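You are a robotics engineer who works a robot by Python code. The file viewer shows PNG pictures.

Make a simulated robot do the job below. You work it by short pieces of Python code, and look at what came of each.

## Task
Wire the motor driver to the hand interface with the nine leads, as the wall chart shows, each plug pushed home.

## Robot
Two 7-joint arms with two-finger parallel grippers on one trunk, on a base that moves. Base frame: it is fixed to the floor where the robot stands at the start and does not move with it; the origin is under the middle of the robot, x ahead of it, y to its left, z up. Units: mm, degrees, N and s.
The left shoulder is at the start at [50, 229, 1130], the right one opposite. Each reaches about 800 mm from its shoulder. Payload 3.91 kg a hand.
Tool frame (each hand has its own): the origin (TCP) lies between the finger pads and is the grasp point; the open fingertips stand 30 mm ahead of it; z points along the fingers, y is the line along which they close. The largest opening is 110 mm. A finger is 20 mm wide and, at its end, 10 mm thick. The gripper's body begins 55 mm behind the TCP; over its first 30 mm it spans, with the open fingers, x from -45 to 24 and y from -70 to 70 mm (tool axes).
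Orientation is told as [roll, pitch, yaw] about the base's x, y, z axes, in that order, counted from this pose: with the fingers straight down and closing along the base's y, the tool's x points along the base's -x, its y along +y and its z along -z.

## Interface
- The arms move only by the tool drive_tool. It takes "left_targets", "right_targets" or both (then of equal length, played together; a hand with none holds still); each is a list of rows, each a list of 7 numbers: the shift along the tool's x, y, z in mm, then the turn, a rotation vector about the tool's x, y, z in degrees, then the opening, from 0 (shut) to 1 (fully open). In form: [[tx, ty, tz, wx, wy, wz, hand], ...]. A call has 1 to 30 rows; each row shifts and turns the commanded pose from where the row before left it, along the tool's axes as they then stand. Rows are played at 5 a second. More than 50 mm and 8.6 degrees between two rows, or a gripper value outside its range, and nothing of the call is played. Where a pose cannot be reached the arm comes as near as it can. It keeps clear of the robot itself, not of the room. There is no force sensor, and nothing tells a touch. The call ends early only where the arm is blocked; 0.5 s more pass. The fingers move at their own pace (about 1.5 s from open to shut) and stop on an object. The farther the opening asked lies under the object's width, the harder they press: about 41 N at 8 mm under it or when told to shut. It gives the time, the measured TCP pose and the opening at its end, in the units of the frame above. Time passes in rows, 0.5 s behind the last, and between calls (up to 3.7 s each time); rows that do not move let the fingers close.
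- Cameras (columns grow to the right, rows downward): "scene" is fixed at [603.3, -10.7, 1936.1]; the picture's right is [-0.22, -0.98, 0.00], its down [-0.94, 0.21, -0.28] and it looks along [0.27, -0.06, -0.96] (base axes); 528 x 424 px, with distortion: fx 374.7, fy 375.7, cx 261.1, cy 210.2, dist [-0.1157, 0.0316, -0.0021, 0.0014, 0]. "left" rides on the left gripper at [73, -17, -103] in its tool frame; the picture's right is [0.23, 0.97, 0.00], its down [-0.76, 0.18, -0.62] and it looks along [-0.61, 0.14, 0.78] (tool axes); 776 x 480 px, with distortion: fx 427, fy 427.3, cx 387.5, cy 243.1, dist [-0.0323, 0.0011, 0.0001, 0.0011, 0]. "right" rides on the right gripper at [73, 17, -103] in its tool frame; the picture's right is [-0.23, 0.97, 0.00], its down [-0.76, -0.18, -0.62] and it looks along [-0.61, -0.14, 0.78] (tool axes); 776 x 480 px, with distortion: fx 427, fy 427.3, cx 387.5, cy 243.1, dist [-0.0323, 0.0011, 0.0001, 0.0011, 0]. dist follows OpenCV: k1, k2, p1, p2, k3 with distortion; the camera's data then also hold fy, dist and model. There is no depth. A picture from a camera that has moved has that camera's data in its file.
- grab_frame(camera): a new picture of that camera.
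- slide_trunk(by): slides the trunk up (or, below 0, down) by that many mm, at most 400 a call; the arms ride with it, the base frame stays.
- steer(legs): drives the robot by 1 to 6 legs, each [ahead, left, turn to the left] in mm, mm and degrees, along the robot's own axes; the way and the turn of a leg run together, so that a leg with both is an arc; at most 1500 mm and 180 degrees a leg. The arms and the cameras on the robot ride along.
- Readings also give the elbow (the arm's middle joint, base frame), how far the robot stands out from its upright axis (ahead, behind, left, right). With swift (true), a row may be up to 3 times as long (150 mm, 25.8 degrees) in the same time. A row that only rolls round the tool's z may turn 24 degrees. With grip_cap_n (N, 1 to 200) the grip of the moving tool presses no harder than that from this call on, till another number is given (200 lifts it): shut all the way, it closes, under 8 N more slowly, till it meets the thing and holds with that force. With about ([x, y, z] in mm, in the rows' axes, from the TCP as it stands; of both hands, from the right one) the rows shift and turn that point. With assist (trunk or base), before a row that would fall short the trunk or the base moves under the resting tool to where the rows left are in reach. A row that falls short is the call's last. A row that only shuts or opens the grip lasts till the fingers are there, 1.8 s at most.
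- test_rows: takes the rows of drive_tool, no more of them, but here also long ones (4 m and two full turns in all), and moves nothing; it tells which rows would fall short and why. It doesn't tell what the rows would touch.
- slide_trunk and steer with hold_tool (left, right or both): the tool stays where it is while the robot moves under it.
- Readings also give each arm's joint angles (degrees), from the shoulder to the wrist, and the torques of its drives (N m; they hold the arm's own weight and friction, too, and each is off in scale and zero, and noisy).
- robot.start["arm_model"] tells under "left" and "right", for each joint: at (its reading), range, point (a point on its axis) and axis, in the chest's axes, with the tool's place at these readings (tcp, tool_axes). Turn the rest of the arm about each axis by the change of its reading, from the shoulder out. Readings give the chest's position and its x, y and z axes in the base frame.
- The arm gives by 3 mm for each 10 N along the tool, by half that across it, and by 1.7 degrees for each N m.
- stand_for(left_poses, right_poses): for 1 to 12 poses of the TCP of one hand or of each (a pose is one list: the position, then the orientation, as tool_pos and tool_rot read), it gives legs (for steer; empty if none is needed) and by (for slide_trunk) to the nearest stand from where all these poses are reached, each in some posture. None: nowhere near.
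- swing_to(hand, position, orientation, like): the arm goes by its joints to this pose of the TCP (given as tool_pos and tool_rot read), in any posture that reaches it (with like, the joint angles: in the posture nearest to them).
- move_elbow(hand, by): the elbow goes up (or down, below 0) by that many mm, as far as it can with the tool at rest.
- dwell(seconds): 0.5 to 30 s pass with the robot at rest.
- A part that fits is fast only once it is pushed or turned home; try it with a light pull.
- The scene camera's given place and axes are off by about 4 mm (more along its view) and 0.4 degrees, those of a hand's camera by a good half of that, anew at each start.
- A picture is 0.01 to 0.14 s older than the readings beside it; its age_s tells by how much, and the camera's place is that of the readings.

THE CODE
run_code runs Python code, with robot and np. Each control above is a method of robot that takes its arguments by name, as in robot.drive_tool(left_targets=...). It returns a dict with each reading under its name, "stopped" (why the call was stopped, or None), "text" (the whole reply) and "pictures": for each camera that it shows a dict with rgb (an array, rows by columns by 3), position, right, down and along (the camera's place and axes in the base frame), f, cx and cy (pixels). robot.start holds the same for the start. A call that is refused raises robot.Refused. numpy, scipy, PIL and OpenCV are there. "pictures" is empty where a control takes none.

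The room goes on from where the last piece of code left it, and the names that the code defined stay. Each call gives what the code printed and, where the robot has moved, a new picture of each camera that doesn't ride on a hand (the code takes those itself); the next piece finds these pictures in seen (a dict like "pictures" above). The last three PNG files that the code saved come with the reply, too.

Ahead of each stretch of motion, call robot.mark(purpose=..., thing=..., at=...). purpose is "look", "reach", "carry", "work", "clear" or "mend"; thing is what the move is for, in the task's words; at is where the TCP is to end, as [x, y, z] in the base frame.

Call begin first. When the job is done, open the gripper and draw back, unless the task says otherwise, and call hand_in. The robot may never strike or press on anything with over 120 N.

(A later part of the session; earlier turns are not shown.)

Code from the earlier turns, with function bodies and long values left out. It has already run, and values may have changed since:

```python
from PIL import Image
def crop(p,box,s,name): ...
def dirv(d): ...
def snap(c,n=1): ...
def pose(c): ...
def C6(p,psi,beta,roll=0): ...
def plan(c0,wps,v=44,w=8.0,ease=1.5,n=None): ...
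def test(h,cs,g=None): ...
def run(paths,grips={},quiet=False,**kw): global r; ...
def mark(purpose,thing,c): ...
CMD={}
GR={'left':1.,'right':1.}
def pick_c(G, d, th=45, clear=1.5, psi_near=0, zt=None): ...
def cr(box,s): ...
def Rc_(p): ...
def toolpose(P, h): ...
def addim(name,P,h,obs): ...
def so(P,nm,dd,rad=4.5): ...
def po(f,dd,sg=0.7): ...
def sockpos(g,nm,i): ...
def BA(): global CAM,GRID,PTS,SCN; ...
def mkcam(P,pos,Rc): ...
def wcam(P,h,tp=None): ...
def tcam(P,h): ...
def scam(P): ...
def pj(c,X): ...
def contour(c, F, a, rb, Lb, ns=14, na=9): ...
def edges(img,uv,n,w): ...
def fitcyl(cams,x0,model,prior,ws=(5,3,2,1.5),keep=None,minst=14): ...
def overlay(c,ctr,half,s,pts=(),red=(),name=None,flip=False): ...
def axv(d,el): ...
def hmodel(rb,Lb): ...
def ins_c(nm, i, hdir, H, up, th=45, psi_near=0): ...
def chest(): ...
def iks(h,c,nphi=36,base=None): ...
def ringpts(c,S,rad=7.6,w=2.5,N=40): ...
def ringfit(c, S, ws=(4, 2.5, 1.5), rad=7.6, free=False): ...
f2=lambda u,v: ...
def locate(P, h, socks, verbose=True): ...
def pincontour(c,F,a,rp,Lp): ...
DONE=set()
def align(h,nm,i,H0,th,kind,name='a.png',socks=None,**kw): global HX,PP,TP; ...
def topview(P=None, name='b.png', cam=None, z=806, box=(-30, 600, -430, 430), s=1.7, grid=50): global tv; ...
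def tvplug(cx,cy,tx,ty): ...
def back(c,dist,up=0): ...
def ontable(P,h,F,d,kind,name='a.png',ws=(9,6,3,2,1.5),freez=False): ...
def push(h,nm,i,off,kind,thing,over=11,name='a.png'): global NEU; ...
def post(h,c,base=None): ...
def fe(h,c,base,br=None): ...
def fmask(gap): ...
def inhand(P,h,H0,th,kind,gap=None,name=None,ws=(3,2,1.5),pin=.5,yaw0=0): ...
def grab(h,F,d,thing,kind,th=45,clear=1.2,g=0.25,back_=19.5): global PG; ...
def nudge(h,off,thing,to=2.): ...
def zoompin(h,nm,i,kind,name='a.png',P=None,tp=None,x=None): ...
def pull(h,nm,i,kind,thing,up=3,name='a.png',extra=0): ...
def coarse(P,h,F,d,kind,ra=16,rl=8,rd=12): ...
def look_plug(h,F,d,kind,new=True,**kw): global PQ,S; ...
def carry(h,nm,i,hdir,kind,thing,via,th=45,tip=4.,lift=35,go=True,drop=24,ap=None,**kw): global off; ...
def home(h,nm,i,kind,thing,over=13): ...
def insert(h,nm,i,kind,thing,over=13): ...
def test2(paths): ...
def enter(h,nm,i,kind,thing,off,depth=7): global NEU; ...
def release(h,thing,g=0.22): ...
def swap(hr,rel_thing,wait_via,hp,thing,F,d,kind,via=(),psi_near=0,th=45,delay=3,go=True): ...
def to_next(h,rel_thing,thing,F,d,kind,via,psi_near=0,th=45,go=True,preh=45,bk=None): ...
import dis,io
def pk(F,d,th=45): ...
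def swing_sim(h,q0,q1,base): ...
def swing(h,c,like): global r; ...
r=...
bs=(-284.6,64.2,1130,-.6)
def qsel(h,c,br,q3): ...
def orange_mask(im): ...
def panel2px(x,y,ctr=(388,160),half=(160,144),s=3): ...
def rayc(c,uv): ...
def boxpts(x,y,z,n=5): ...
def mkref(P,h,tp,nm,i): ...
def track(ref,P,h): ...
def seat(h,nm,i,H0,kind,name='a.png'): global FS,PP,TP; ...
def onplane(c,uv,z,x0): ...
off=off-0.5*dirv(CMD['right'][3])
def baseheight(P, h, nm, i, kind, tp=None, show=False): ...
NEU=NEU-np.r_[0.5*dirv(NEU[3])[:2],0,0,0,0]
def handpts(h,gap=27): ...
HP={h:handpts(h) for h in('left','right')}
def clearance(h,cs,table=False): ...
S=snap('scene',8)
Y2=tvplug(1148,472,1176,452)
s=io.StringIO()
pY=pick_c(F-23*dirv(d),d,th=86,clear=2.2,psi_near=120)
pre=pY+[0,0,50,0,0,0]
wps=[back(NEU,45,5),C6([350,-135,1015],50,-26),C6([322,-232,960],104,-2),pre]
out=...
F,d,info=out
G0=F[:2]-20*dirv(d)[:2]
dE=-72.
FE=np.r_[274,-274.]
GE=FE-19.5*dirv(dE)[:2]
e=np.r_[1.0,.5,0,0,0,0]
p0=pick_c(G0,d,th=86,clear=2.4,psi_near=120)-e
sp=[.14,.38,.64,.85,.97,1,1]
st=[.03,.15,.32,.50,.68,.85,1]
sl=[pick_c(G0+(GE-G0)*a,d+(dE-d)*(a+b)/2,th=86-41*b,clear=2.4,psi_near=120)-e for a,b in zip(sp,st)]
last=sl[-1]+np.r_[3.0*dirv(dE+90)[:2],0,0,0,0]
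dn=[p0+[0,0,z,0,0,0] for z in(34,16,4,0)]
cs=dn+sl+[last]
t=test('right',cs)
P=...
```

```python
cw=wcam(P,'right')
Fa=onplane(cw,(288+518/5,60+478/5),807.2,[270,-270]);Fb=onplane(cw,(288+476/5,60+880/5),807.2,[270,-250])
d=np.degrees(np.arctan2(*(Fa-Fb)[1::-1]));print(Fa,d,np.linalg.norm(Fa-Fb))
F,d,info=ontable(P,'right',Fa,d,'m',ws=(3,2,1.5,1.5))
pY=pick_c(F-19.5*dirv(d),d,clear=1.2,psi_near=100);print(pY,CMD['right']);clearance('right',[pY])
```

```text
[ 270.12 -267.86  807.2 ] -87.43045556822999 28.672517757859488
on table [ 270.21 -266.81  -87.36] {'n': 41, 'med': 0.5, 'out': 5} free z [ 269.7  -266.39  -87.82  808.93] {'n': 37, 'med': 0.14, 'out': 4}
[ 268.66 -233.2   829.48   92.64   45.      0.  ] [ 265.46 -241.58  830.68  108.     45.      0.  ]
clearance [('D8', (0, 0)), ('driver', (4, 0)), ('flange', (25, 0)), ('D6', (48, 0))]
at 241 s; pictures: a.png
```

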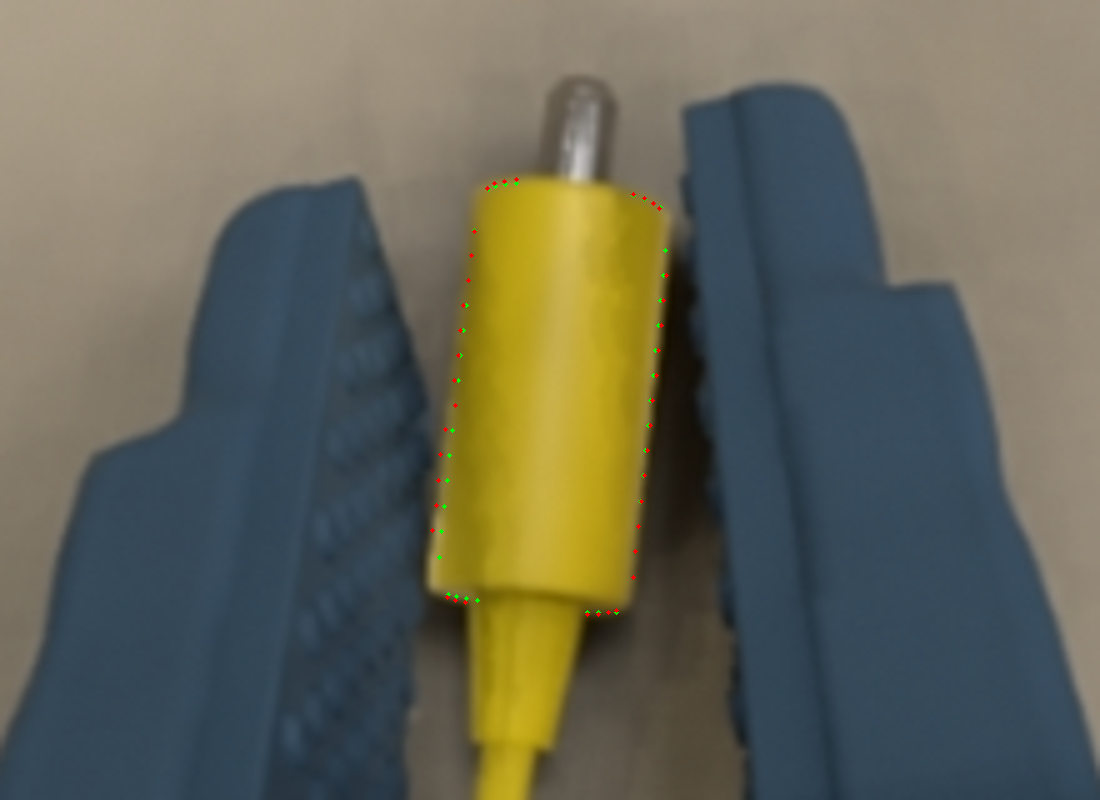

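```python
Gc=F[:2]-19.5*dirv(d)[:2]
pY=pick_c(Gc,-72,clear=1.2,psi_near=100)+np.r_[1.2,1.0,0.5,0,0,0];print(pY);clearance('right',[pY])
mark('reach','yellow lead, second plug',pY)
run({'right':[pY,pY,pY]},{'right':[.19,.19,0]})
PG=snap('right',3);p,R=toolpose(PG,'right')
F2=np.r_[Gc+19.5*dirv(-72)[:2],807.2];H0=R.T@(F2-p);H0[1]=0;print(H0)
x,im=inhand(PG,'right',H0,45,'m',name='b.png',pin=0);H=x[:3];print(x)
crop(PG,(288,60,488,260),5,'a.png')
```

```text
[ 266.14 -232.88  829.98  108.     45.      0.  ]
clearance [('driver', (10, 0)), ('D8', (15, 0)), ('flange', (26, 0)), ('D6', (48, 0))]
right t 241.6 at [ 265.3 -231.9  829.9  107.7   44.9   -0.2] err [-0.9  1.  -0.1 -0.3 -0.1 -0.2] gap 12.4 q [90.8, 27.2, -122.5, 80.9, 60.2, -87.7, -45.1] chest z 1125.0
[ 9.26  0.   40.3 ]
in hand [ 9.89  0.2  40.93 45.    0.69] shift [0.89 0.2  0.69] free depth [0.67 0.28 0.76 0.5 ] n 35 med 0.36
[ 9.89  0.2  40.93 45.    0.69]
at 242 s; pictures: scene, b.png, a.png
```

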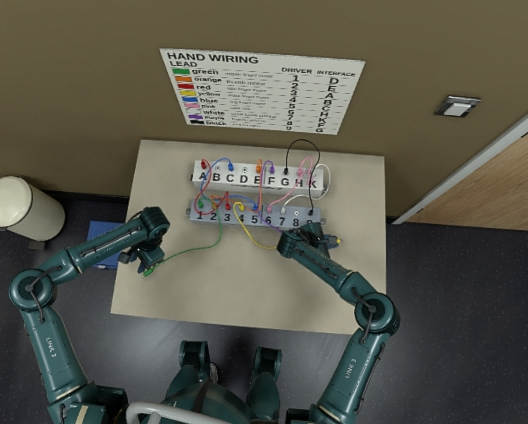

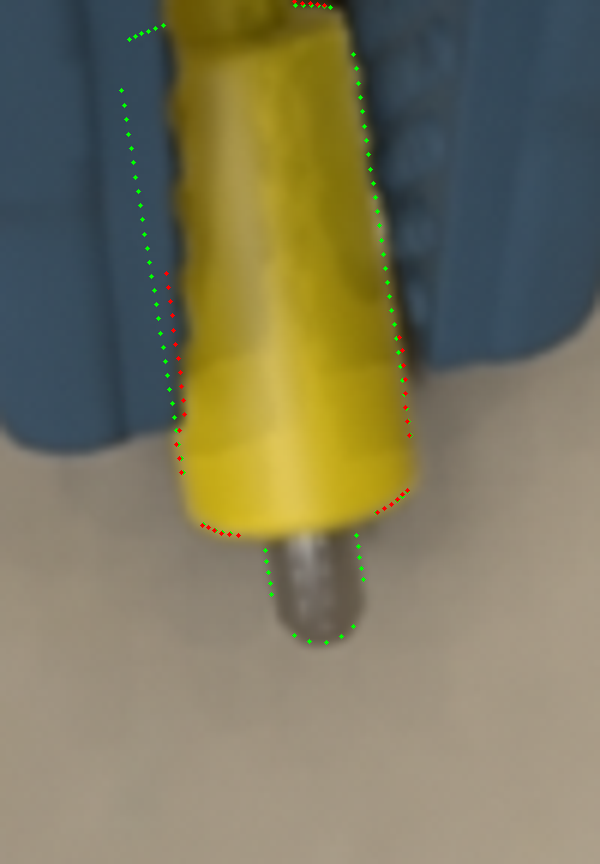

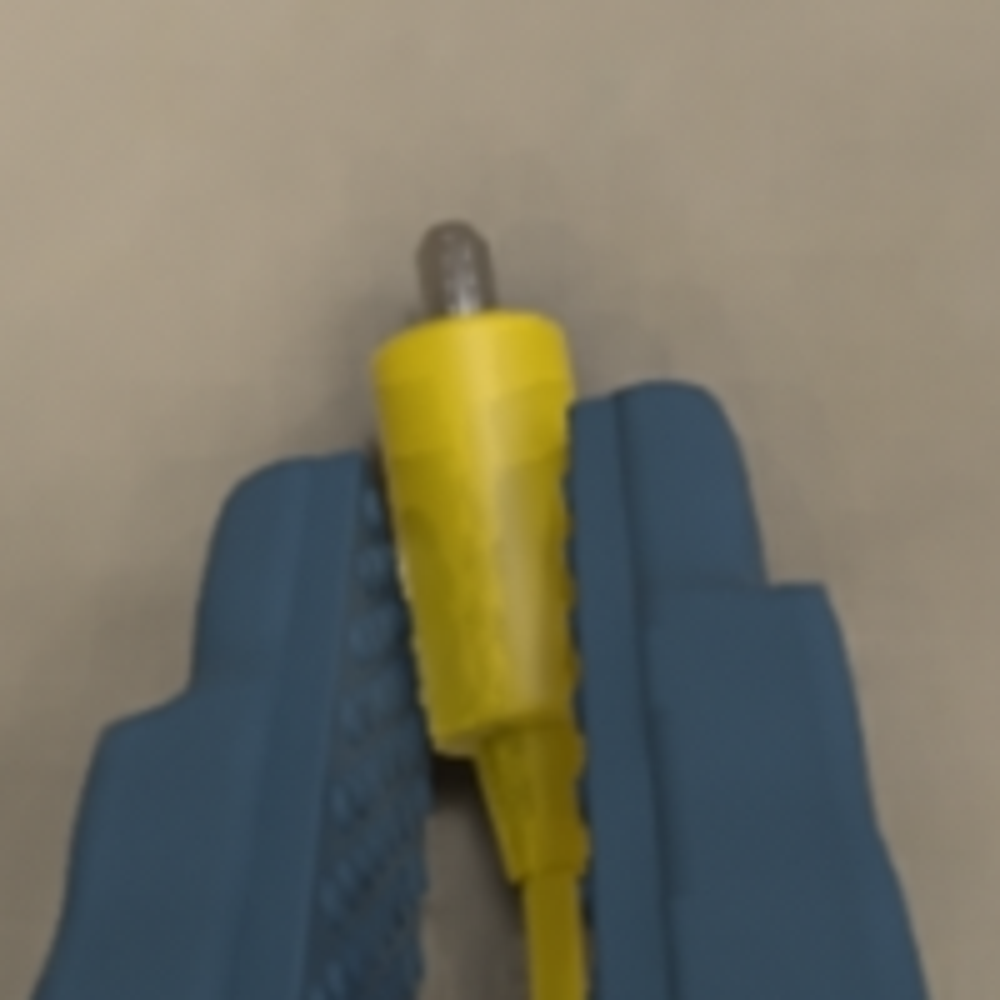

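```python
via=[C6([262,-130,935],78,12),C6([325,20,1000],40,-28),C6([385,85,975],25,-42)]
ap=np.r_[-24*dirv(22)[:2],11,0,0,0]
for hd in(195,202,208):
    hov=ins_c('I',1,hd,H,13.5);print(hd,post('right',hov-[0,0,30,0,0,0]).split('\n')[1].strip(),fe('right',hov-[0,0,30,0,0,0],bs,-1))
c0=CMD['right'];hov=ins_c('I',1,202,H,13.5);HP['right']=handpts('right',13)
clearance('right',list(plan(c0,[c0+np.r_[0,0,45,(via[0][3:]-c0[3:])*.12]]+via+[hov+ap]))+[hov-[0,0,14,0,0,0]])
carry('right','I',1,202,'m','yellow lead to interface socket B',via,go=False,lift=45,ap=ap)
```

```text
195 - [73, -16, -55, 21, 31, -46, 25] [80, -14, -88, 21, 60, -41, 31] [86, -16, -121, 21, 93, -35, 34] 1
202 - [73, -13, -57, 24, 40, -44, 14] [80, -11, -89, 24, 69, -39, 20] [87, -13, -122, 24, 103, -31, 21] 4
208 - [74, -12, -57, 22, 49, -43, 3] [80, -10, -90, 22, 80, -37, 8] [86, -12, -119, 22, 110, -31, 7] 3
clearance [('I2', (5, 19)), ('interface', (7, 19)), ('I0', (16, 19)), ('driver', (17, 0))]
test right 21 every row is in reach
at 242 s; pictures: scene
```

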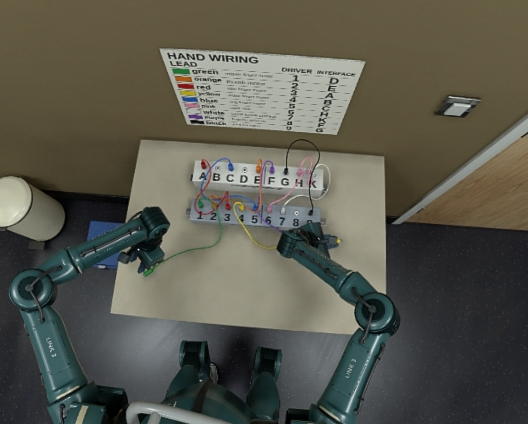

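```python
hov=ins_c('I',1,198,H,13.5)
cs=list(plan(c0,[c0+np.r_[0,0,45,(via[0][3:]-c0[3:])*.12]]+via+[hov+ap]))+[hov,hov-[0,0,15,0,0,0],hov-[0,0,31,0,0,0]]
t=test('right',cs)
if 'every row' in t['text']: carry('right','I',1,198,'m','yellow lead to interface socket B',via,lift=45,ap=ap)
```

```text
test right 22 every row is in reach
test right 21 every row is in reach
right t 246.1 at [440.4 117.1 922.9  18.2 -45.3  -0.1] err [-0.6  0.6 -1.7  0.2 -0.3 -0.1] gap 12.4 q [83.0, -9.8, -92.1, 28.6, 66.0, -42.1, 30.7] chest z 1129.7
rings [(('I', 1), 0.18), (('I', 3), 0.15)] corr [-0.26 -0.74  0.16 -0.04  0.   -0.  ] sd [0.17 0.1  0.09] res 0.02
in hand [ 9.87 -0.1  40.91 45.    0.96] shift [-0.03 -0.3   0.96] free depth [ 0.14 -0.36  0.94 -0.39] n 41 med 0.27
tip-socket [ 0.1  -0.66  3.08] face height 12.57 axis [ 0.    0.02 -1.  ] tool-cmd [-1.19  0.63 -1.07] [ 0.27 -0.3  -0.17] torq [16.5, -1.59, 2.68, 0.36, -0.31, 0.65, 0.05]
at 246 s; pictures: scene, a.png, b.png
```

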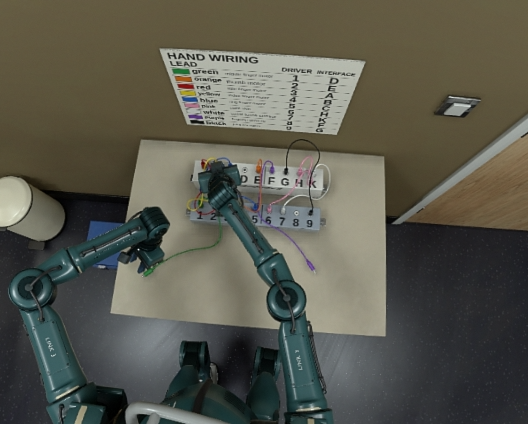

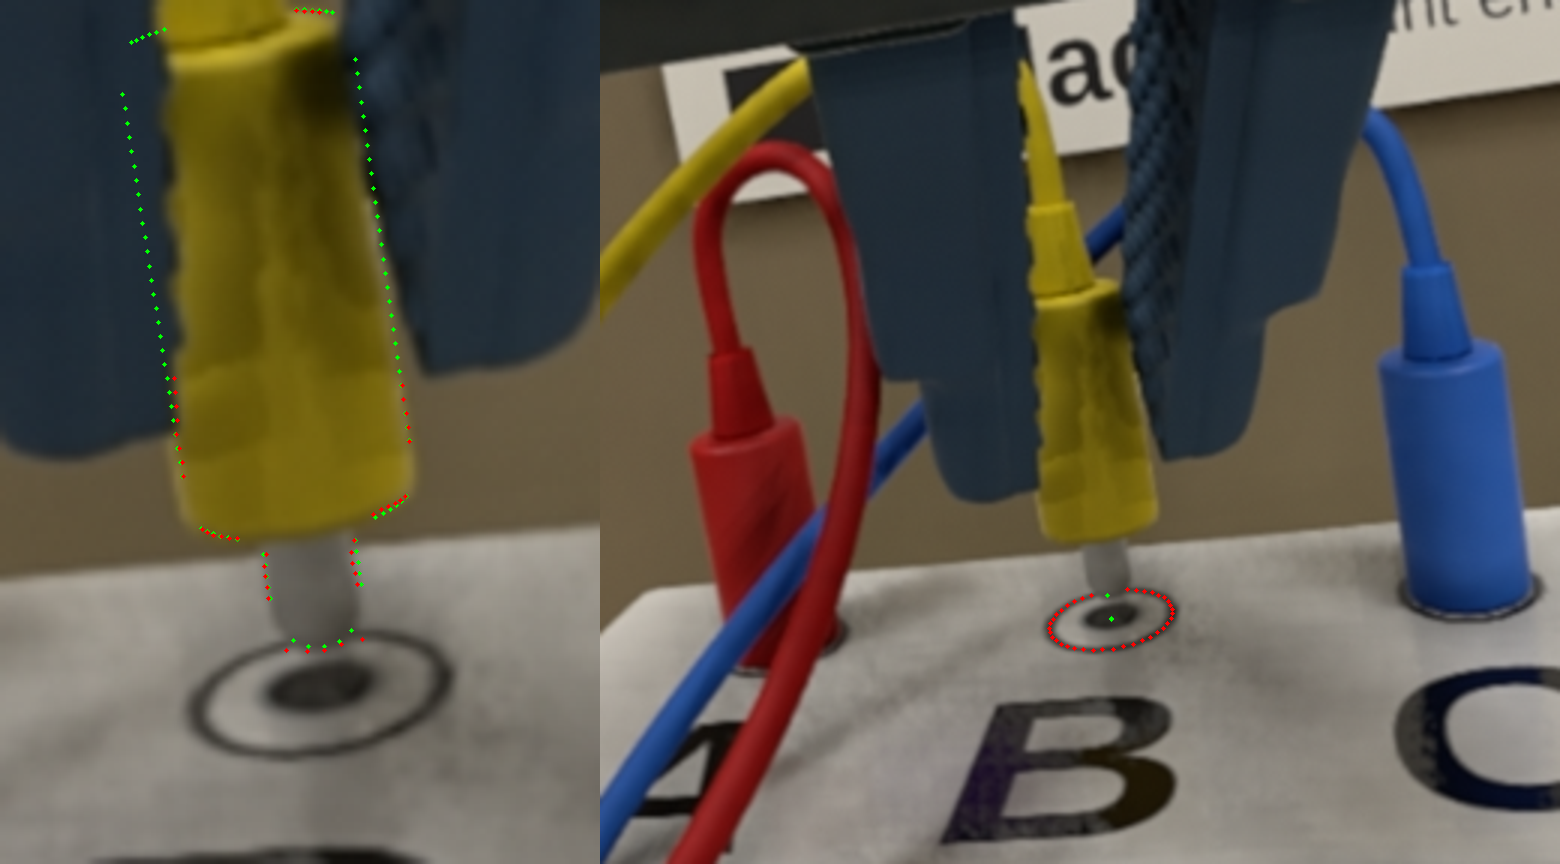

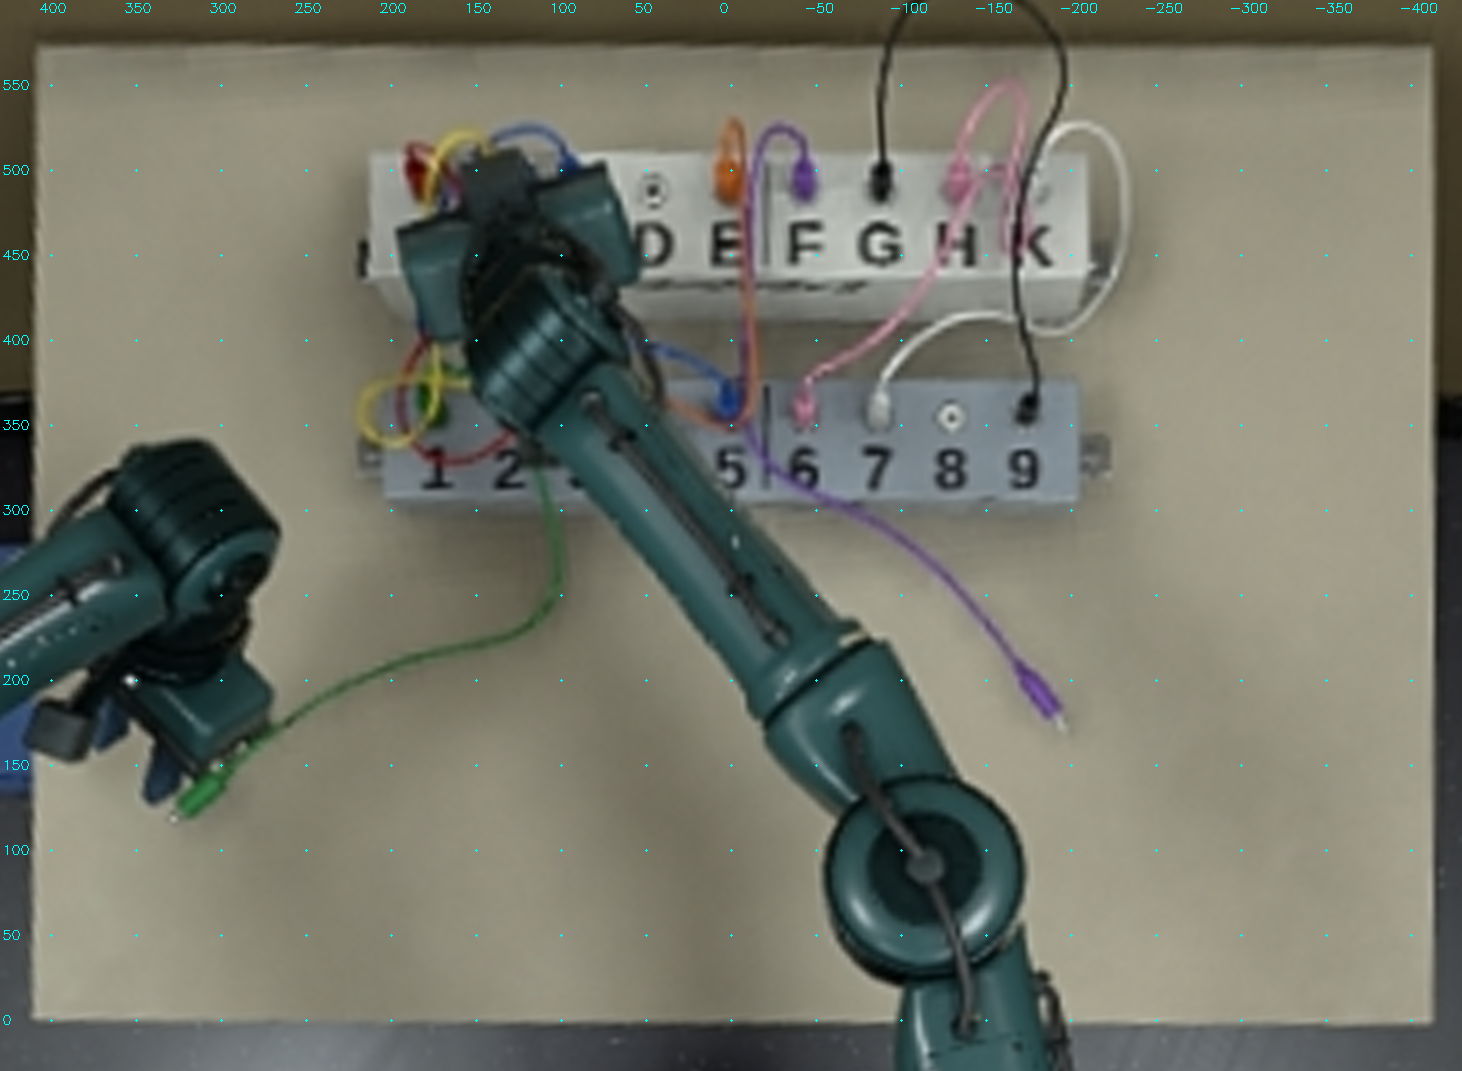

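```python
off=np.r_[off[0],-0.25,off[2]]-0.6*dirv(CMD['right'][3])
print(insert('right','I',1,'m','yellow plug in interface socket B',over=15))
```

```text
right t 247.4 at [441.1 117.1 916.7  18.3 -45.8   0.1] err [-0.7  0.1  2.2  0.3 -0.8  0.1] gap 12.4 q [82.1, -10.4, -91.9, 27.3, 65.7, -40.8, 30.1] chest z 1129.0
rings [(('I', 3), 0.15)] corr [-0.13 -0.48  0.08 -0.01  0.   -0.01] sd [0.53 0.23 0.27] res 0.01
face-socket (if no slip) [ 1.35 -0.46  5.98] tool-cmd [-0.98  0.19  2.22] torq [12.85, -0.54, 1.77, -0.26, -0.21, -0.08, 0.01]
pin at surface [ 1.39 -0.34  0.35]
depth 3.521249688449643
right t 248.4 at [439.8 118.2 910.6  18.5 -46.7  -0.2] err [-2.   1.2 13.6  0.5 -1.7 -0.2] gap 12.4 q [80.9, -11.5, -91.8, 25.1, 64.8, -39.0, 29.6] chest z 1129.9
rings [(('I', 3), 0.16)] corr [-0.03 -0.57  0.46 -0.02 -0.   -0.01] sd [0.54 0.23 0.25] res 0.01
face-socket (if no slip) [1.41 0.06 0.07] tool-cmd [-1.49  0.66 13.45] torq [3.22, -1.55, -0.14, -0.91, 0.46, -1.1, -0.06]
right t 249.1 at [440.6 118.2 910.2  18.2 -45.2  -0. ] err [-1.2  1.2 -4.8  0.2 -0.2 -0. ] gap 12.4 q [81.5, -11.3, -90.9, 25.5, 65.5, -40.9, 28.7] chest z 1127.6
rings [(('I', 3), 0.16)] corr [ 0.22 -0.08  0.69 -0.02 -0.01  0.01] sd [0.55 0.24 0.27] res 0.01
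face-socket (if no slip) [1.63 0.08 0.2 ] tool-cmd [-0.38  0.92 -3.84] torq [19.77, -2.19, 3.46, -0.2, -0.35, 0.77, -0.05]
True
at 249 s; pictures: scene, a.png, c.png, b.png
```

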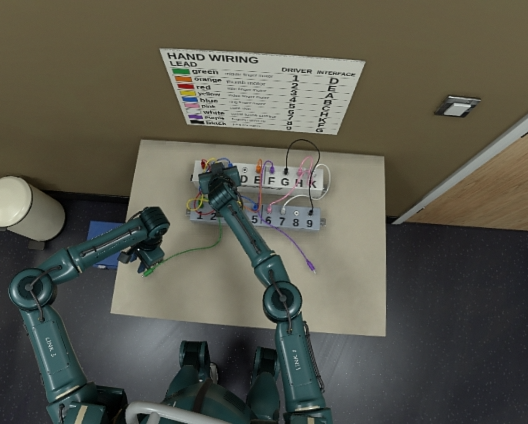

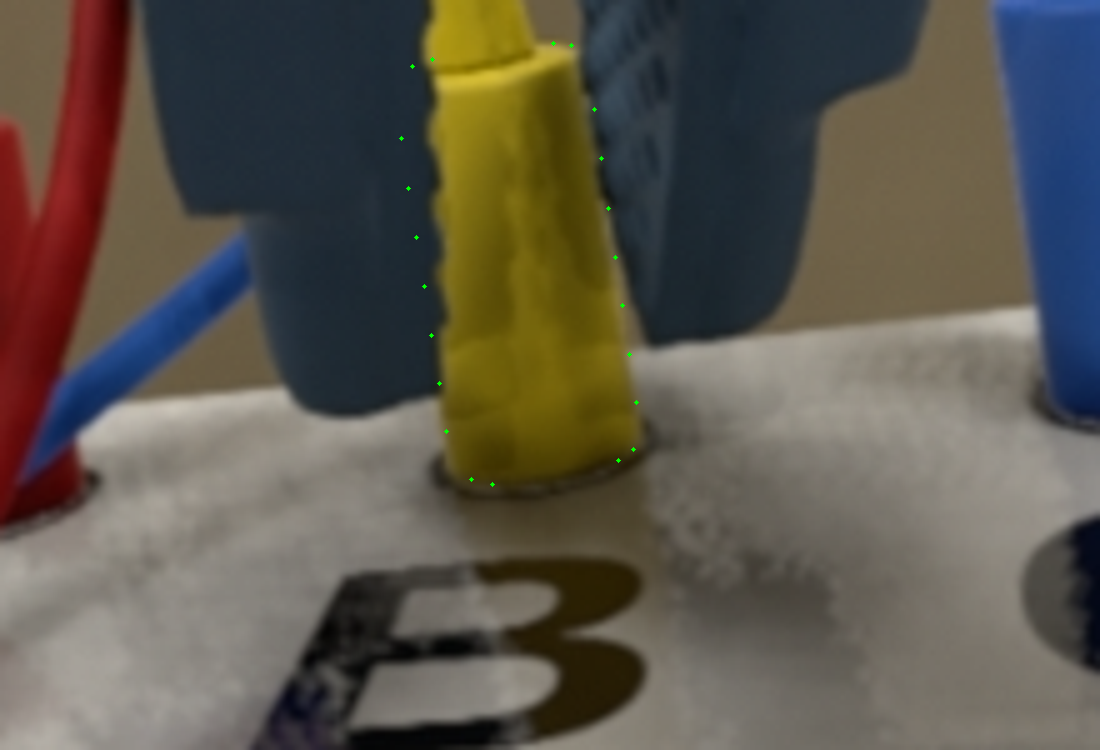

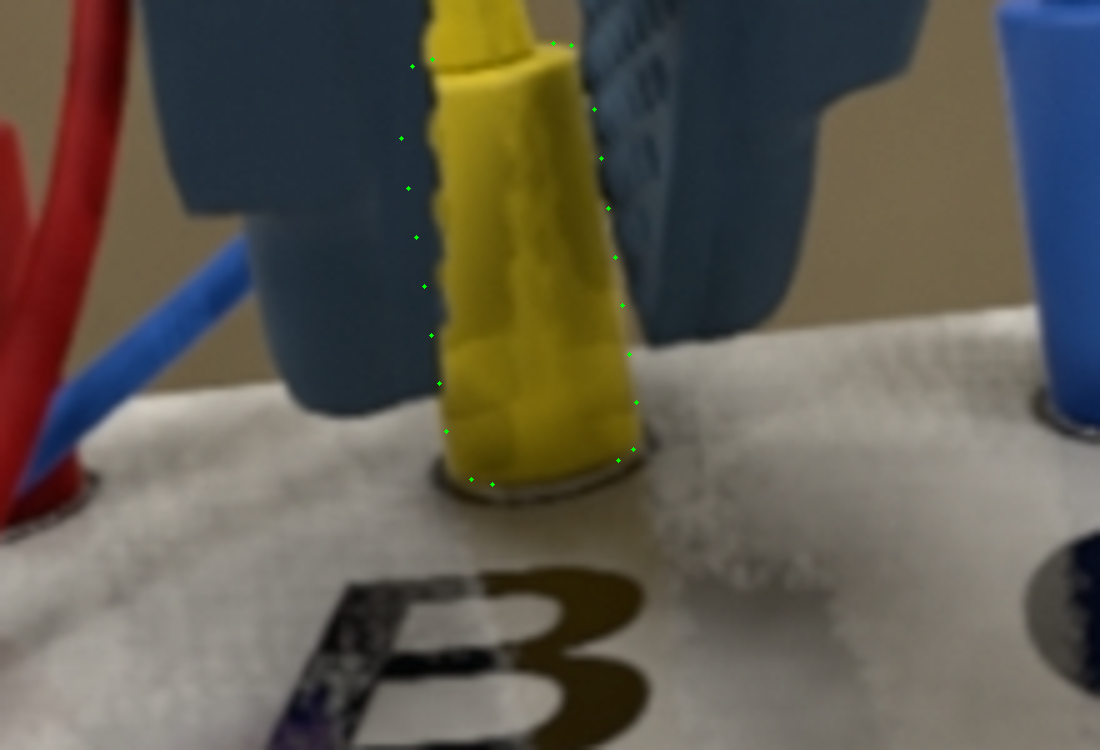

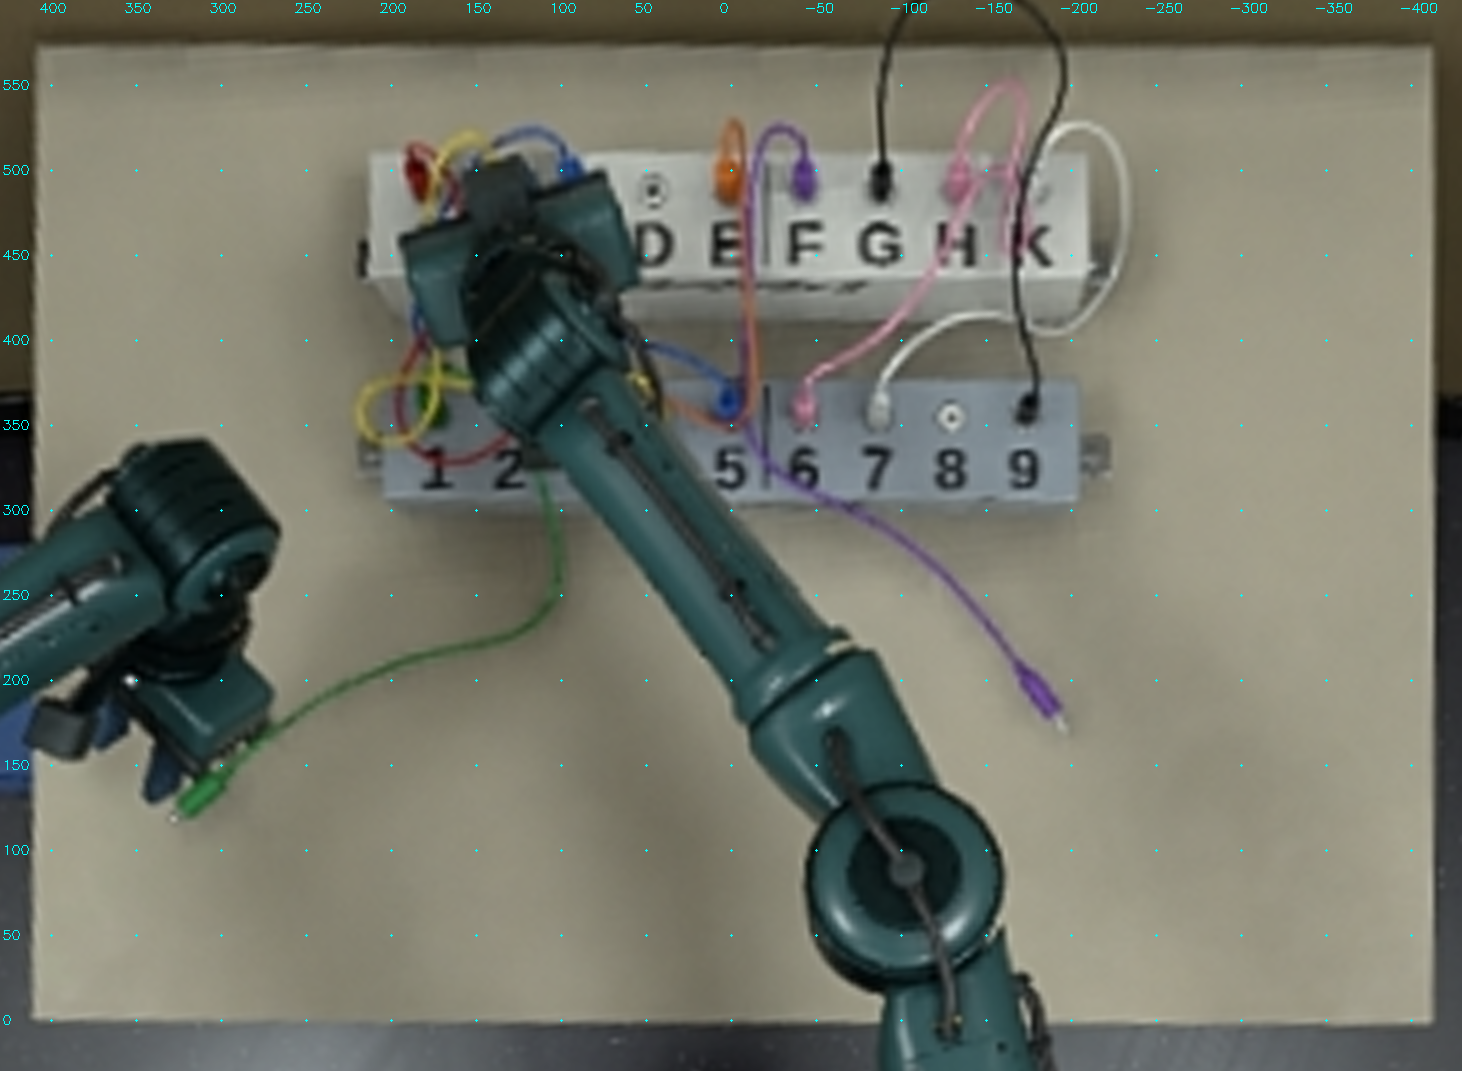

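```python
def seatprof(P,h,tp,lst,ch=None):
    for nm,i,k in lst:
        zs,pr_=baseheight(P,h,nm,i,k,tp);print(nm,i,' z ',' '.join('%4.1f'%z for z in zs[24:84:2]))
        for c_ in range(3): print('       ',' '.join('%4d'%v for v in pr_[24:84:2,c_]))
Pn=snap('right',8);tp,ob,E=locate(Pn,'right',[('I',3)])
seatprof(Pn,'right',tp,[('I',1,'m'),('I',2,'m'),('I',4,'m')])
crop(Pn,(130,70,540,250),4,'a.png');Image.open('a.png').rotate(180).save('a.png')
```

```text
rings [(('I', 3), 0.16)] corr [ 0.22 -0.08  0.69 -0.02 -0.01  0.01] sd [0.55 0.24 0.27] res 0.01
I 1  z  -1.3 -1.2 -1.1 -1.0 -0.9 -0.8 -0.7 -0.6 -0.5 -0.4 -0.3 -0.2 -0.1 -0.0  0.1  0.2  0.3  0.4  0.5  0.6  0.7  0.8  0.9  1.0  1.1  1.2  1.3  1.4  1.5  1.6
          66   65   64   63   61   58   55   50   46   43   41   42   44   48   52   56   58   59   59   58   57   56   55   55   57   59   63   66   70   73
          58   57   56   55   53   51   47   43   39   36   34   35   37   41   45   48   51   52   52   50   48   47   45   45   46   48   51   55   58   60
          38   38   38   37   35   33   30   26   23   20   19   20   22   26   29   32   34   34   32   28   24   19   15   11    9    7    7    6    6    6
I 2  z  -1.3 -1.2 -1.1 -1.0 -0.9 -0.8 -0.7 -0.6 -0.5 -0.4 -0.3 -0.2 -0.1 -0.0  0.1  0.2  0.3  0.4  0.5  0.6  0.7  0.8  0.9  1.0  1.1  1.2  1.3  1.4  1.5  1.6
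         141  139  138  134  129  121  110   99   87   77   71   69   71   74   73   68   59   48   37   27   20   16   15   16   17   18   18   18   18   18
         139  138  136  133  127  119  109   97   85   76   70   69   71   74   74   71   64   55   46   39   35   33   35   38   41   44   46   47   47   48
         138  136  135  132  126  119  109   98   87   78   73   74   78   83   86   85   82   77   73   70   70   72   77   83   89   94   97   99  100  101
I 4  z  -1.3 -1.2 -1.1 -1.0 -0.9 -0.8 -0.7 -0.6 -0.5 -0.4 -0.3 -0.2 -0.1 -0.0  0.1  0.2  0.3  0.4  0.5  0.6  0.7  0.8  0.9  1.0  1.1  1.2  1.3  1.4  1.5  1.6
          11   11   11   11   10   10    9    8    7    6    5    5    4    5    5    4    4    4    4    4    4    5    5    6    6    6    6    6    6    6
          11   11   11   10   10    9    8    7    6    5    4    4    4    3    3    3    3    2    2    2    2    2    2    2    2    2    2    2    2    2
          10   10   10   10    9    9    8    7    6    5    4    3    3    3    3    3    2    2    1    1    0    0    0    0    0    0    0    0    0    0
at 249 s; pictures: a.png
```

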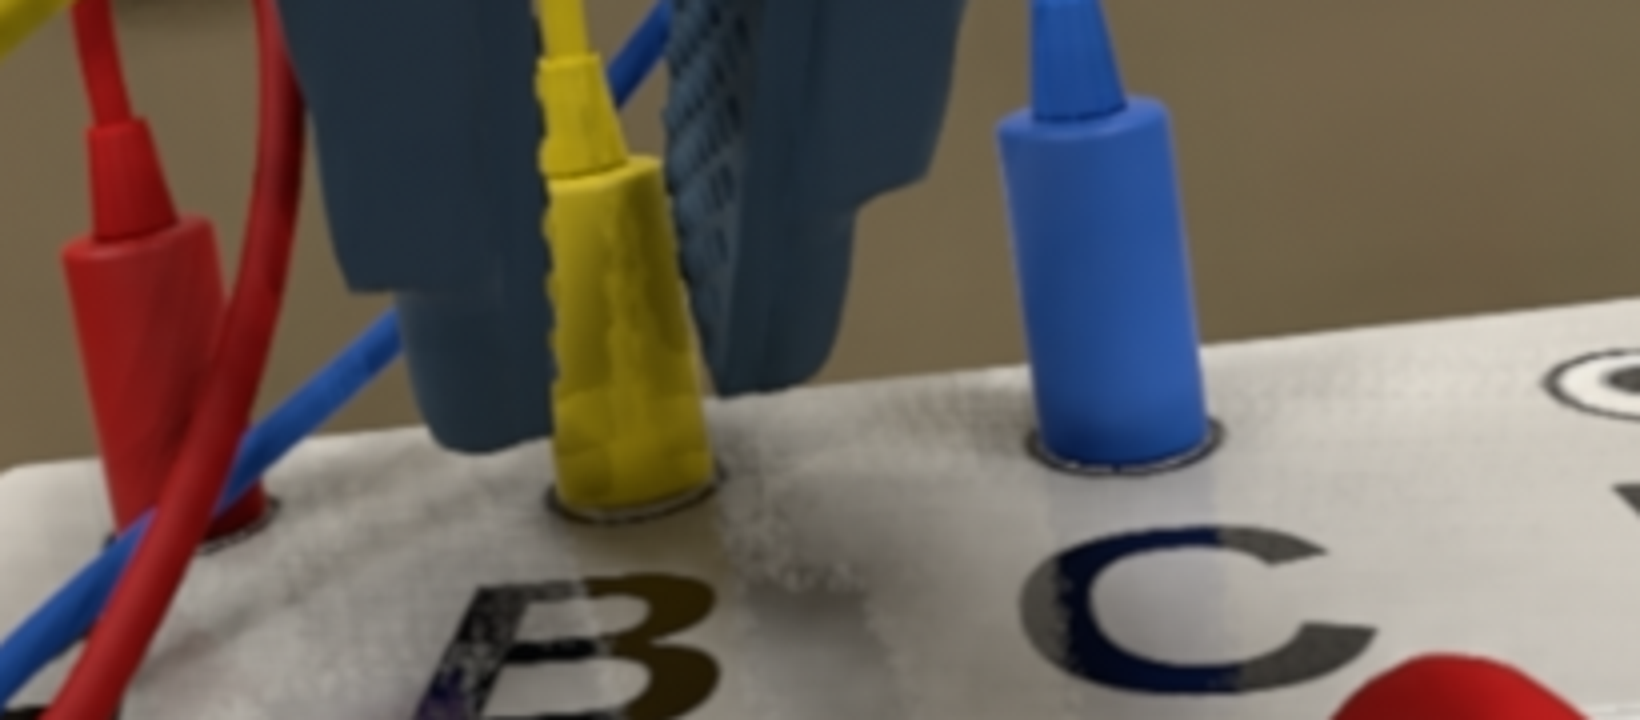

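```python
U1=tvplug(1038,694,1063,727);pU=pk(*U1);HP['right']=handpts('right',27);clearance('right',[pU]);print(post('right',pU))
pre=pU+[0,0,45,0,0,0];via=[C6([315,10,1005],24,-22),C6([235,-115,965],33,20)]
cs=plan(NEU,[back(NEU,45,5)]+via+[pre+[4,8,28,0,-5,0],pre]);t=test('right',[NEU]+list(cs)+[pU])
if 'every row' in t['text']:
    release('right','yellow plug in interface socket B',g=.19)
    Pn=snap('right',6);tp,ob,E=locate(Pn,'right',[('I',3)]);seatprof(Pn,'right',tp,[('I',1,'m'),('I',2,'m')])
    crop(Pn,(130,70,540,250),4,'c.png');Image.open('c.png').rotate(180).save('c.png')
```

```text
F [ 180.61 -189.04  806.  ] d -142.8533133019784
clearance [('driver', (10, 0)), ('D8', (16, 0)), ('flange', (48, 0)), ('D6', (50, 0))]
 + - - -
          - - - [85, 11, -122, 46, 106, -109, -6]
test right 17 every row is in reach
rings [(('I', 3), 0.15)] corr [ 0.12  0.38 -0.04  0.01 -0.    0.01] sd [0.53 0.23 0.26] res 0.01
I 1  z  -1.3 -1.2 -1.1 -1.0 -0.9 -0.8 -0.7 -0.6 -0.5 -0.4 -0.3 -0.2 -0.1 -0.0  0.1  0.2  0.3  0.4  0.5  0.6  0.7  0.8  0.9  1.0  1.1  1.2  1.3  1.4  1.5  1.6
          65   64   63   62   61   59   57   53   49   45   41   39   39   41   45   49   53   56   58   58   57   55   53   52   52   53   55   58   62   65
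          56   56   55   54   53   51   49   46   42   38   34   32   32   35   38   42   46   49   50   50   49   47   44   42   42   42   44   47   50   54
          37   36   36   35   34   33   32   29   26   22   19   18   18   21   24   28   31   33   34   32   29   25   19   15   11    8    6    5    5    5
I 2  z  -1.3 -1.2 -1.1 -1.0 -0.9 -0.8 -0.7 -0.6 -0.5 -0.4 -0.3 -0.2 -0.1 -0.0  0.1  0.2  0.3  0.4  0.5  0.6  0.7  0.8  0.9  1.0  1.1  1.2  1.3  1.4  1.5  1.6
         135  134  133  131  129  125  118  107   94   80   69   61   57   57   57   56   53   46   38   30   23   19   17   16   17   17   18   18   17   17
         133  132  131  130  128  124  117  106   93   79   68   60   58   58   59   59   57   53   47   41   36   34   34   36   39   41   43   44   45   45
         132  131  130  129  127  123  116  107   94   82   71   66   65   67   71   74   75   74   72   70   69   71   74   79   84   88   92   94   95   96
at 250 s; pictures: scene, c.png
```

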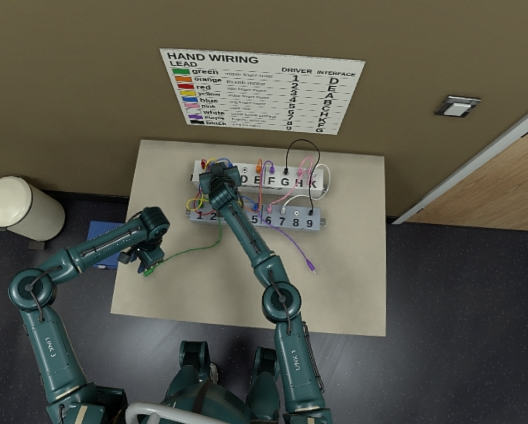

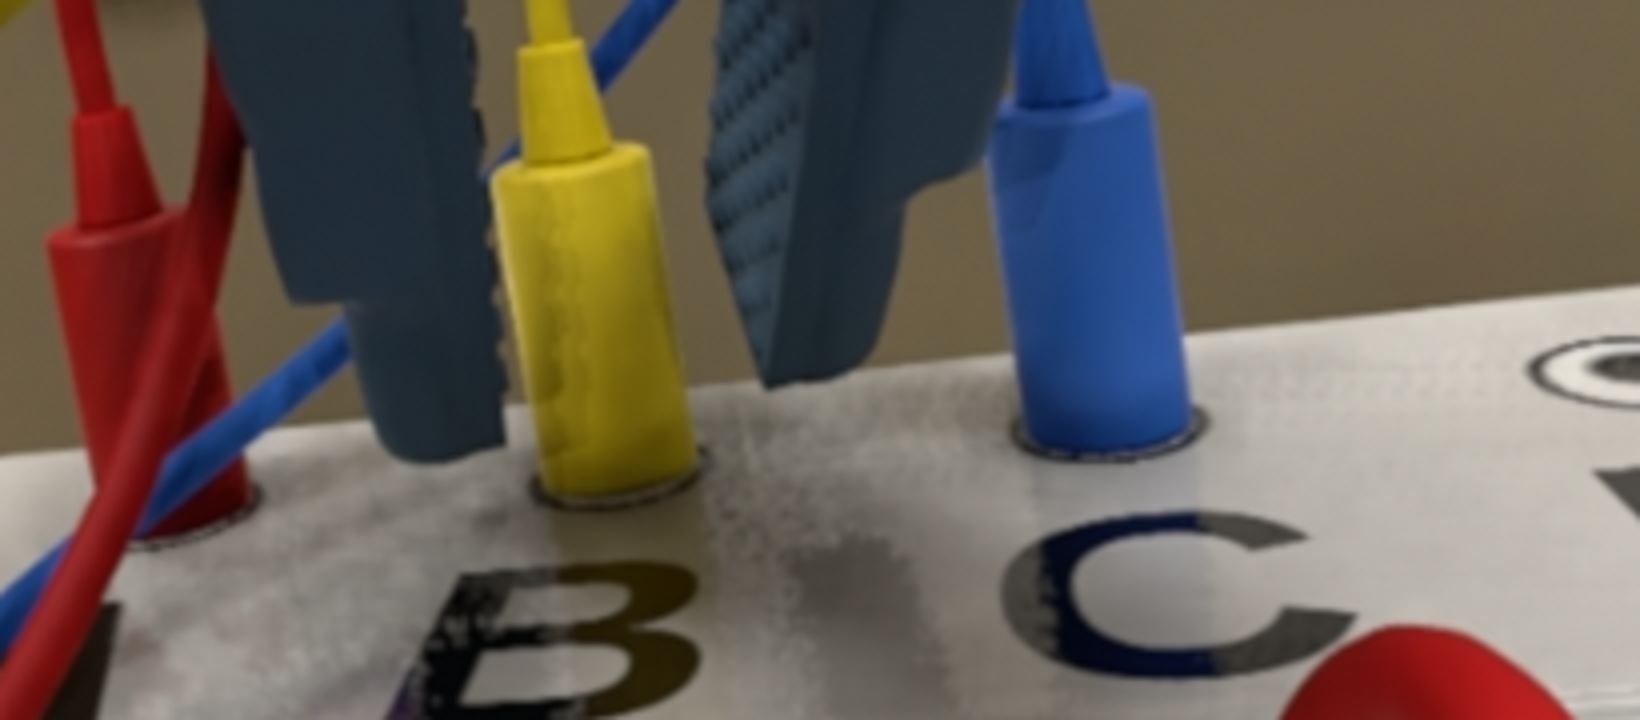

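```python
Sb=sockpos(GRID,'I',1);Hn=tp[1].T@(Sb-tp[0]);print('socket in tool',Hn)
ydir=tp[1][:,1];NEU=CMD['right']+np.r_[ydir*Hn[1],0,0,0];Hn[1]=0
def tilted(c,db,dz):
    p,R=pose(c);piv=p+R@Hn;c2=c+[0,0,0,0,db,0];c2[:3]=piv-pose(c2)[1]@Hn+[0,0,dz];return c2
mark('work','yellow plug in interface socket B',NEU)
run({'right':[NEU,NEU]},{'right':[.19,0]},quiet=True)
run({'right':[tilted(NEU,-.4,-5),tilted(NEU,-.8,-10),tilted(NEU,-1,-14),tilted(NEU,-1,-18)]})
Pn=snap('right',6);tp,ob,E=locate(Pn,'right',[('I',3)]);seatprof(Pn,'right',tp,[('I',1,'m'),('I',2,'m')]);print(r['right_joint torques'])
crop(Pn,(130,70,540,250),4,'c.png');Image.open('c.png').rotate(180).save('c.png')
```

```text
socket in tool [10.17  1.64 39.08]
right t 252.5 at [440.1 118.3 908.1  18.2 -47.5  -0.4] err [-0.6 -0.  14.4  0.2 -1.5 -0.4] gap 12.5 q [80.5, -11.0, -91.8, 26.4, 62.3, -38.6, 32.2] chest z 1129.3
rings [(('I', 3), 0.15)] corr [-0.02 -0.52  0.52 -0.03 -0.   -0.01] sd [0.55 0.24 0.24] res 0.01
I 1  z  -1.3 -1.2 -1.1 -1.0 -0.9 -0.8 -0.7 -0.6 -0.5 -0.4 -0.3 -0.2 -0.1 -0.0  0.1  0.2  0.3  0.4  0.5  0.6  0.7  0.8  0.9  1.0  1.1  1.2  1.3  1.4  1.5  1.6
          65   64   64   63   61   59   56   53   49   46   45   45   46   49   52   54   55   54   52   50   49   49   51   54   57   61   64   66   68   69
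          56   55   55   54   52   50   48   44   41   38   37   37   39   41   44   46   47   45   43   41   39   39   41   43   46   49   52   54   56   57
          33   32   32   31   31   29   27   24   21   19   18   19   20   23   25   27   26   23   18   14    9    6    5    4    4    4    5    5    4    4
I 2  z  -1.3 -1.2 -1.1 -1.0 -0.9 -0.8 -0.7 -0.6 -0.5 -0.4 -0.3 -0.2 -0.1 -0.0  0.1  0.2  0.3  0.4  0.5  0.6  0.7  0.8  0.9  1.0  1.1  1.2  1.3  1.4  1.5  1.6
         141  140  138  136  132  126  115  103   90   78   72   71   75   81   85   83   74   62   48   36   26   19   17   16   17   18   18   18   18   18
         139  138  137  135  131  124  114  102   89   78   71   70   75   82   86   85   79   68   57   47   40   36   36   39   42   45   46   47   47   48
         138  138  137  135  131  125  115  104   91   81   75   75   81   90   97   99   96   89   82   77   74   75   79   84   90   95   98  100  101  102
[2.07, -2.53, -0.19, 0.5, 0.8, -0.85, 0.04]
at 253 s; pictures: scene, c.png
```

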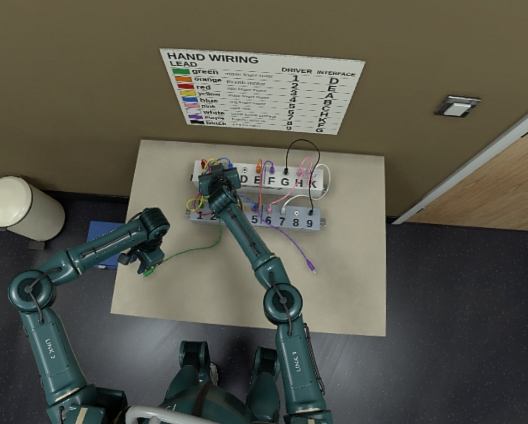

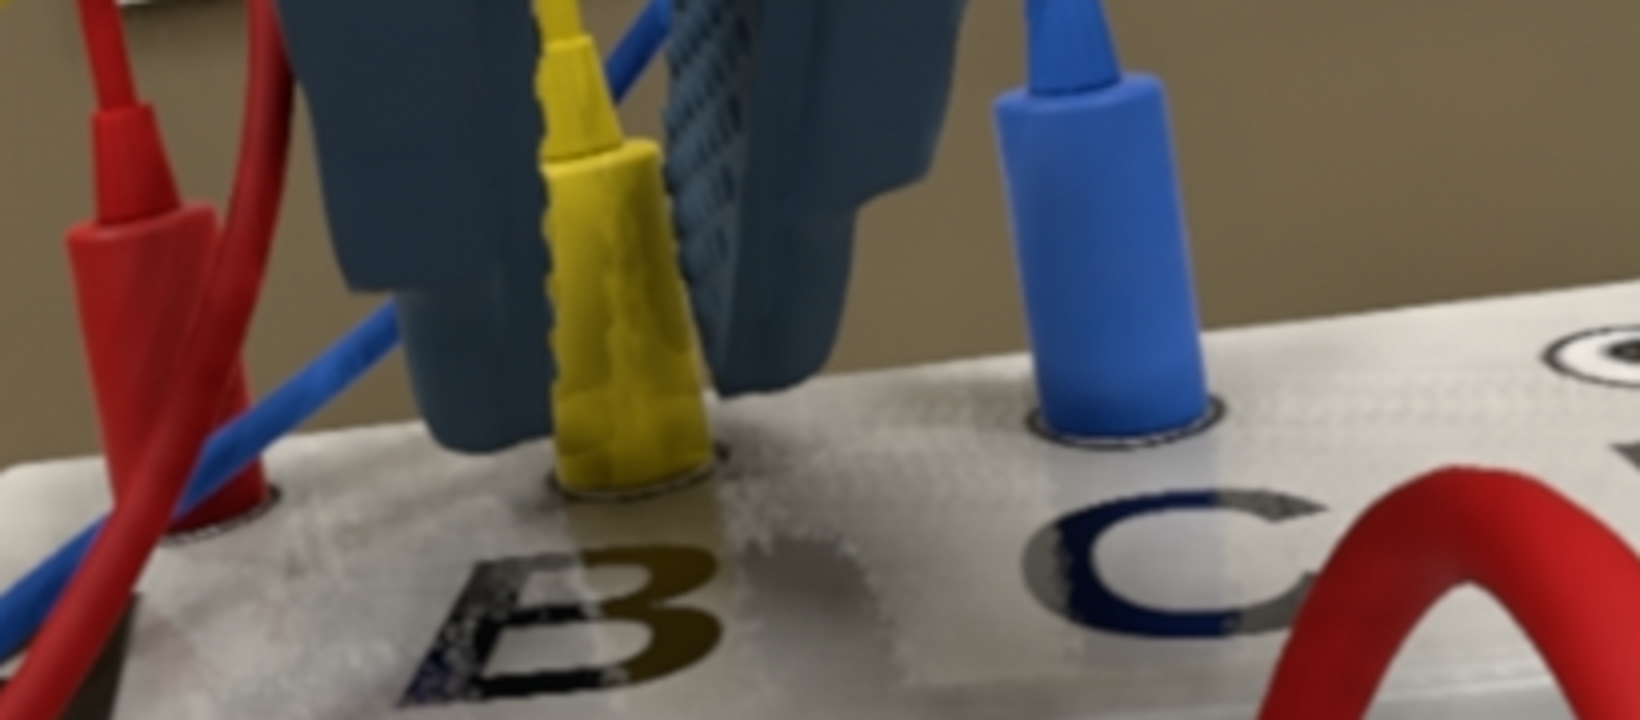

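```python
NEU=tilted(NEU,-2.2,-1)
release('right','yellow plug in interface socket B',g=.19)
Pn=snap('right',6);tp,ob,E=locate(Pn,'right',[('I',3)]);seatprof(Pn,'right',tp,[('I',1,'m'),('I',2,'m')])
crop(Pn,(130,70,540,250),4,'c.png');Image.open('c.png').rotate(180).save('c.png')
cs=plan(NEU,[back(NEU,45,5)]+via+[pre+[4,8,28,0,-5,0],pre]);t=test('right',list(cs)+[pU])
if 'every row' in t['text']:
    mark('reach','purple lead, second plug',pU);run({'right':cs},{'right':[.19]*4+[.27]*(len(cs)-4)})
    out=look_plug('right',*U1,'s')
```

```text
rings [(('I', 3), 0.15)] corr [ 0.12  0.43 -0.11  0.01 -0.    0.01] sd [0.54 0.24 0.24] res 0.01
I 1  z  -1.3 -1.2 -1.1 -1.0 -0.9 -0.8 -0.7 -0.6 -0.5 -0.4 -0.3 -0.2 -0.1 -0.0  0.1  0.2  0.3  0.4  0.5  0.6  0.7  0.8  0.9  1.0  1.1  1.2  1.3  1.4  1.5  1.6
          68   67   66   65   64   62   59   56   52   49   47   47   49   51   54   56   56   56   54   53   52   53   55   58   62   66   69   72   74   75
          59   58   57   56   55   53   50   47   44   41   40   40   41   44   46   48   48   47   45   43   42   43   44   47   51   54   57   59   61   62
          36   35   35   34   33   32   30   27   24   22   21   21   23   25   27   28   27   24   20   15   11    8    6    5    5    5    5    5    5    5
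I 2  z  -1.3 -1.2 -1.1 -1.0 -0.9 -0.8 -0.7 -0.6 -0.5 -0.4 -0.3 -0.2 -0.1 -0.0  0.1  0.2  0.3  0.4  0.5  0.6  0.7  0.8  0.9  1.0  1.1  1.2  1.3  1.4  1.5  1.6
         141  140  139  136  133  126  116  104   91   79   72   69   72   78   83   83   76   64   51   38   27   20   17   16   17   19   19   19   19   18
         140  138  137  135  131  125  115  103   90   79   71   69   73   79   84   85   80   70   59   48   41   36   36   38   41   44   46   47   48   48
         139  138  137  135  132  126  117  105   93   82   75   74   78   87   94   98   96   90   83   77   73   73   76   82   88   93   97   99  100  101
test right 16 every row is in reach
right t 257.3 at [ 207.2 -170.9  872.6   37.1   45.1   -0.2] err [-0.2 -2.2 -2.2 -0.   0.1 -0.2] gap 29.5 q [88.4, 14.5, -116.6, 51.1, 103.5, -113.3, -3.8] chest z 1129.5
on table [ 180.46 -190.36 -143.43] {'n': 41, 'med': 0.1, 'out': 0} free z [ 180.28 -190.59 -143.55  804.84] {'n': 41, 'med': 0.1, 'out': 0}
at 257 s; pictures: scene, c.png, b.png, a.png
```

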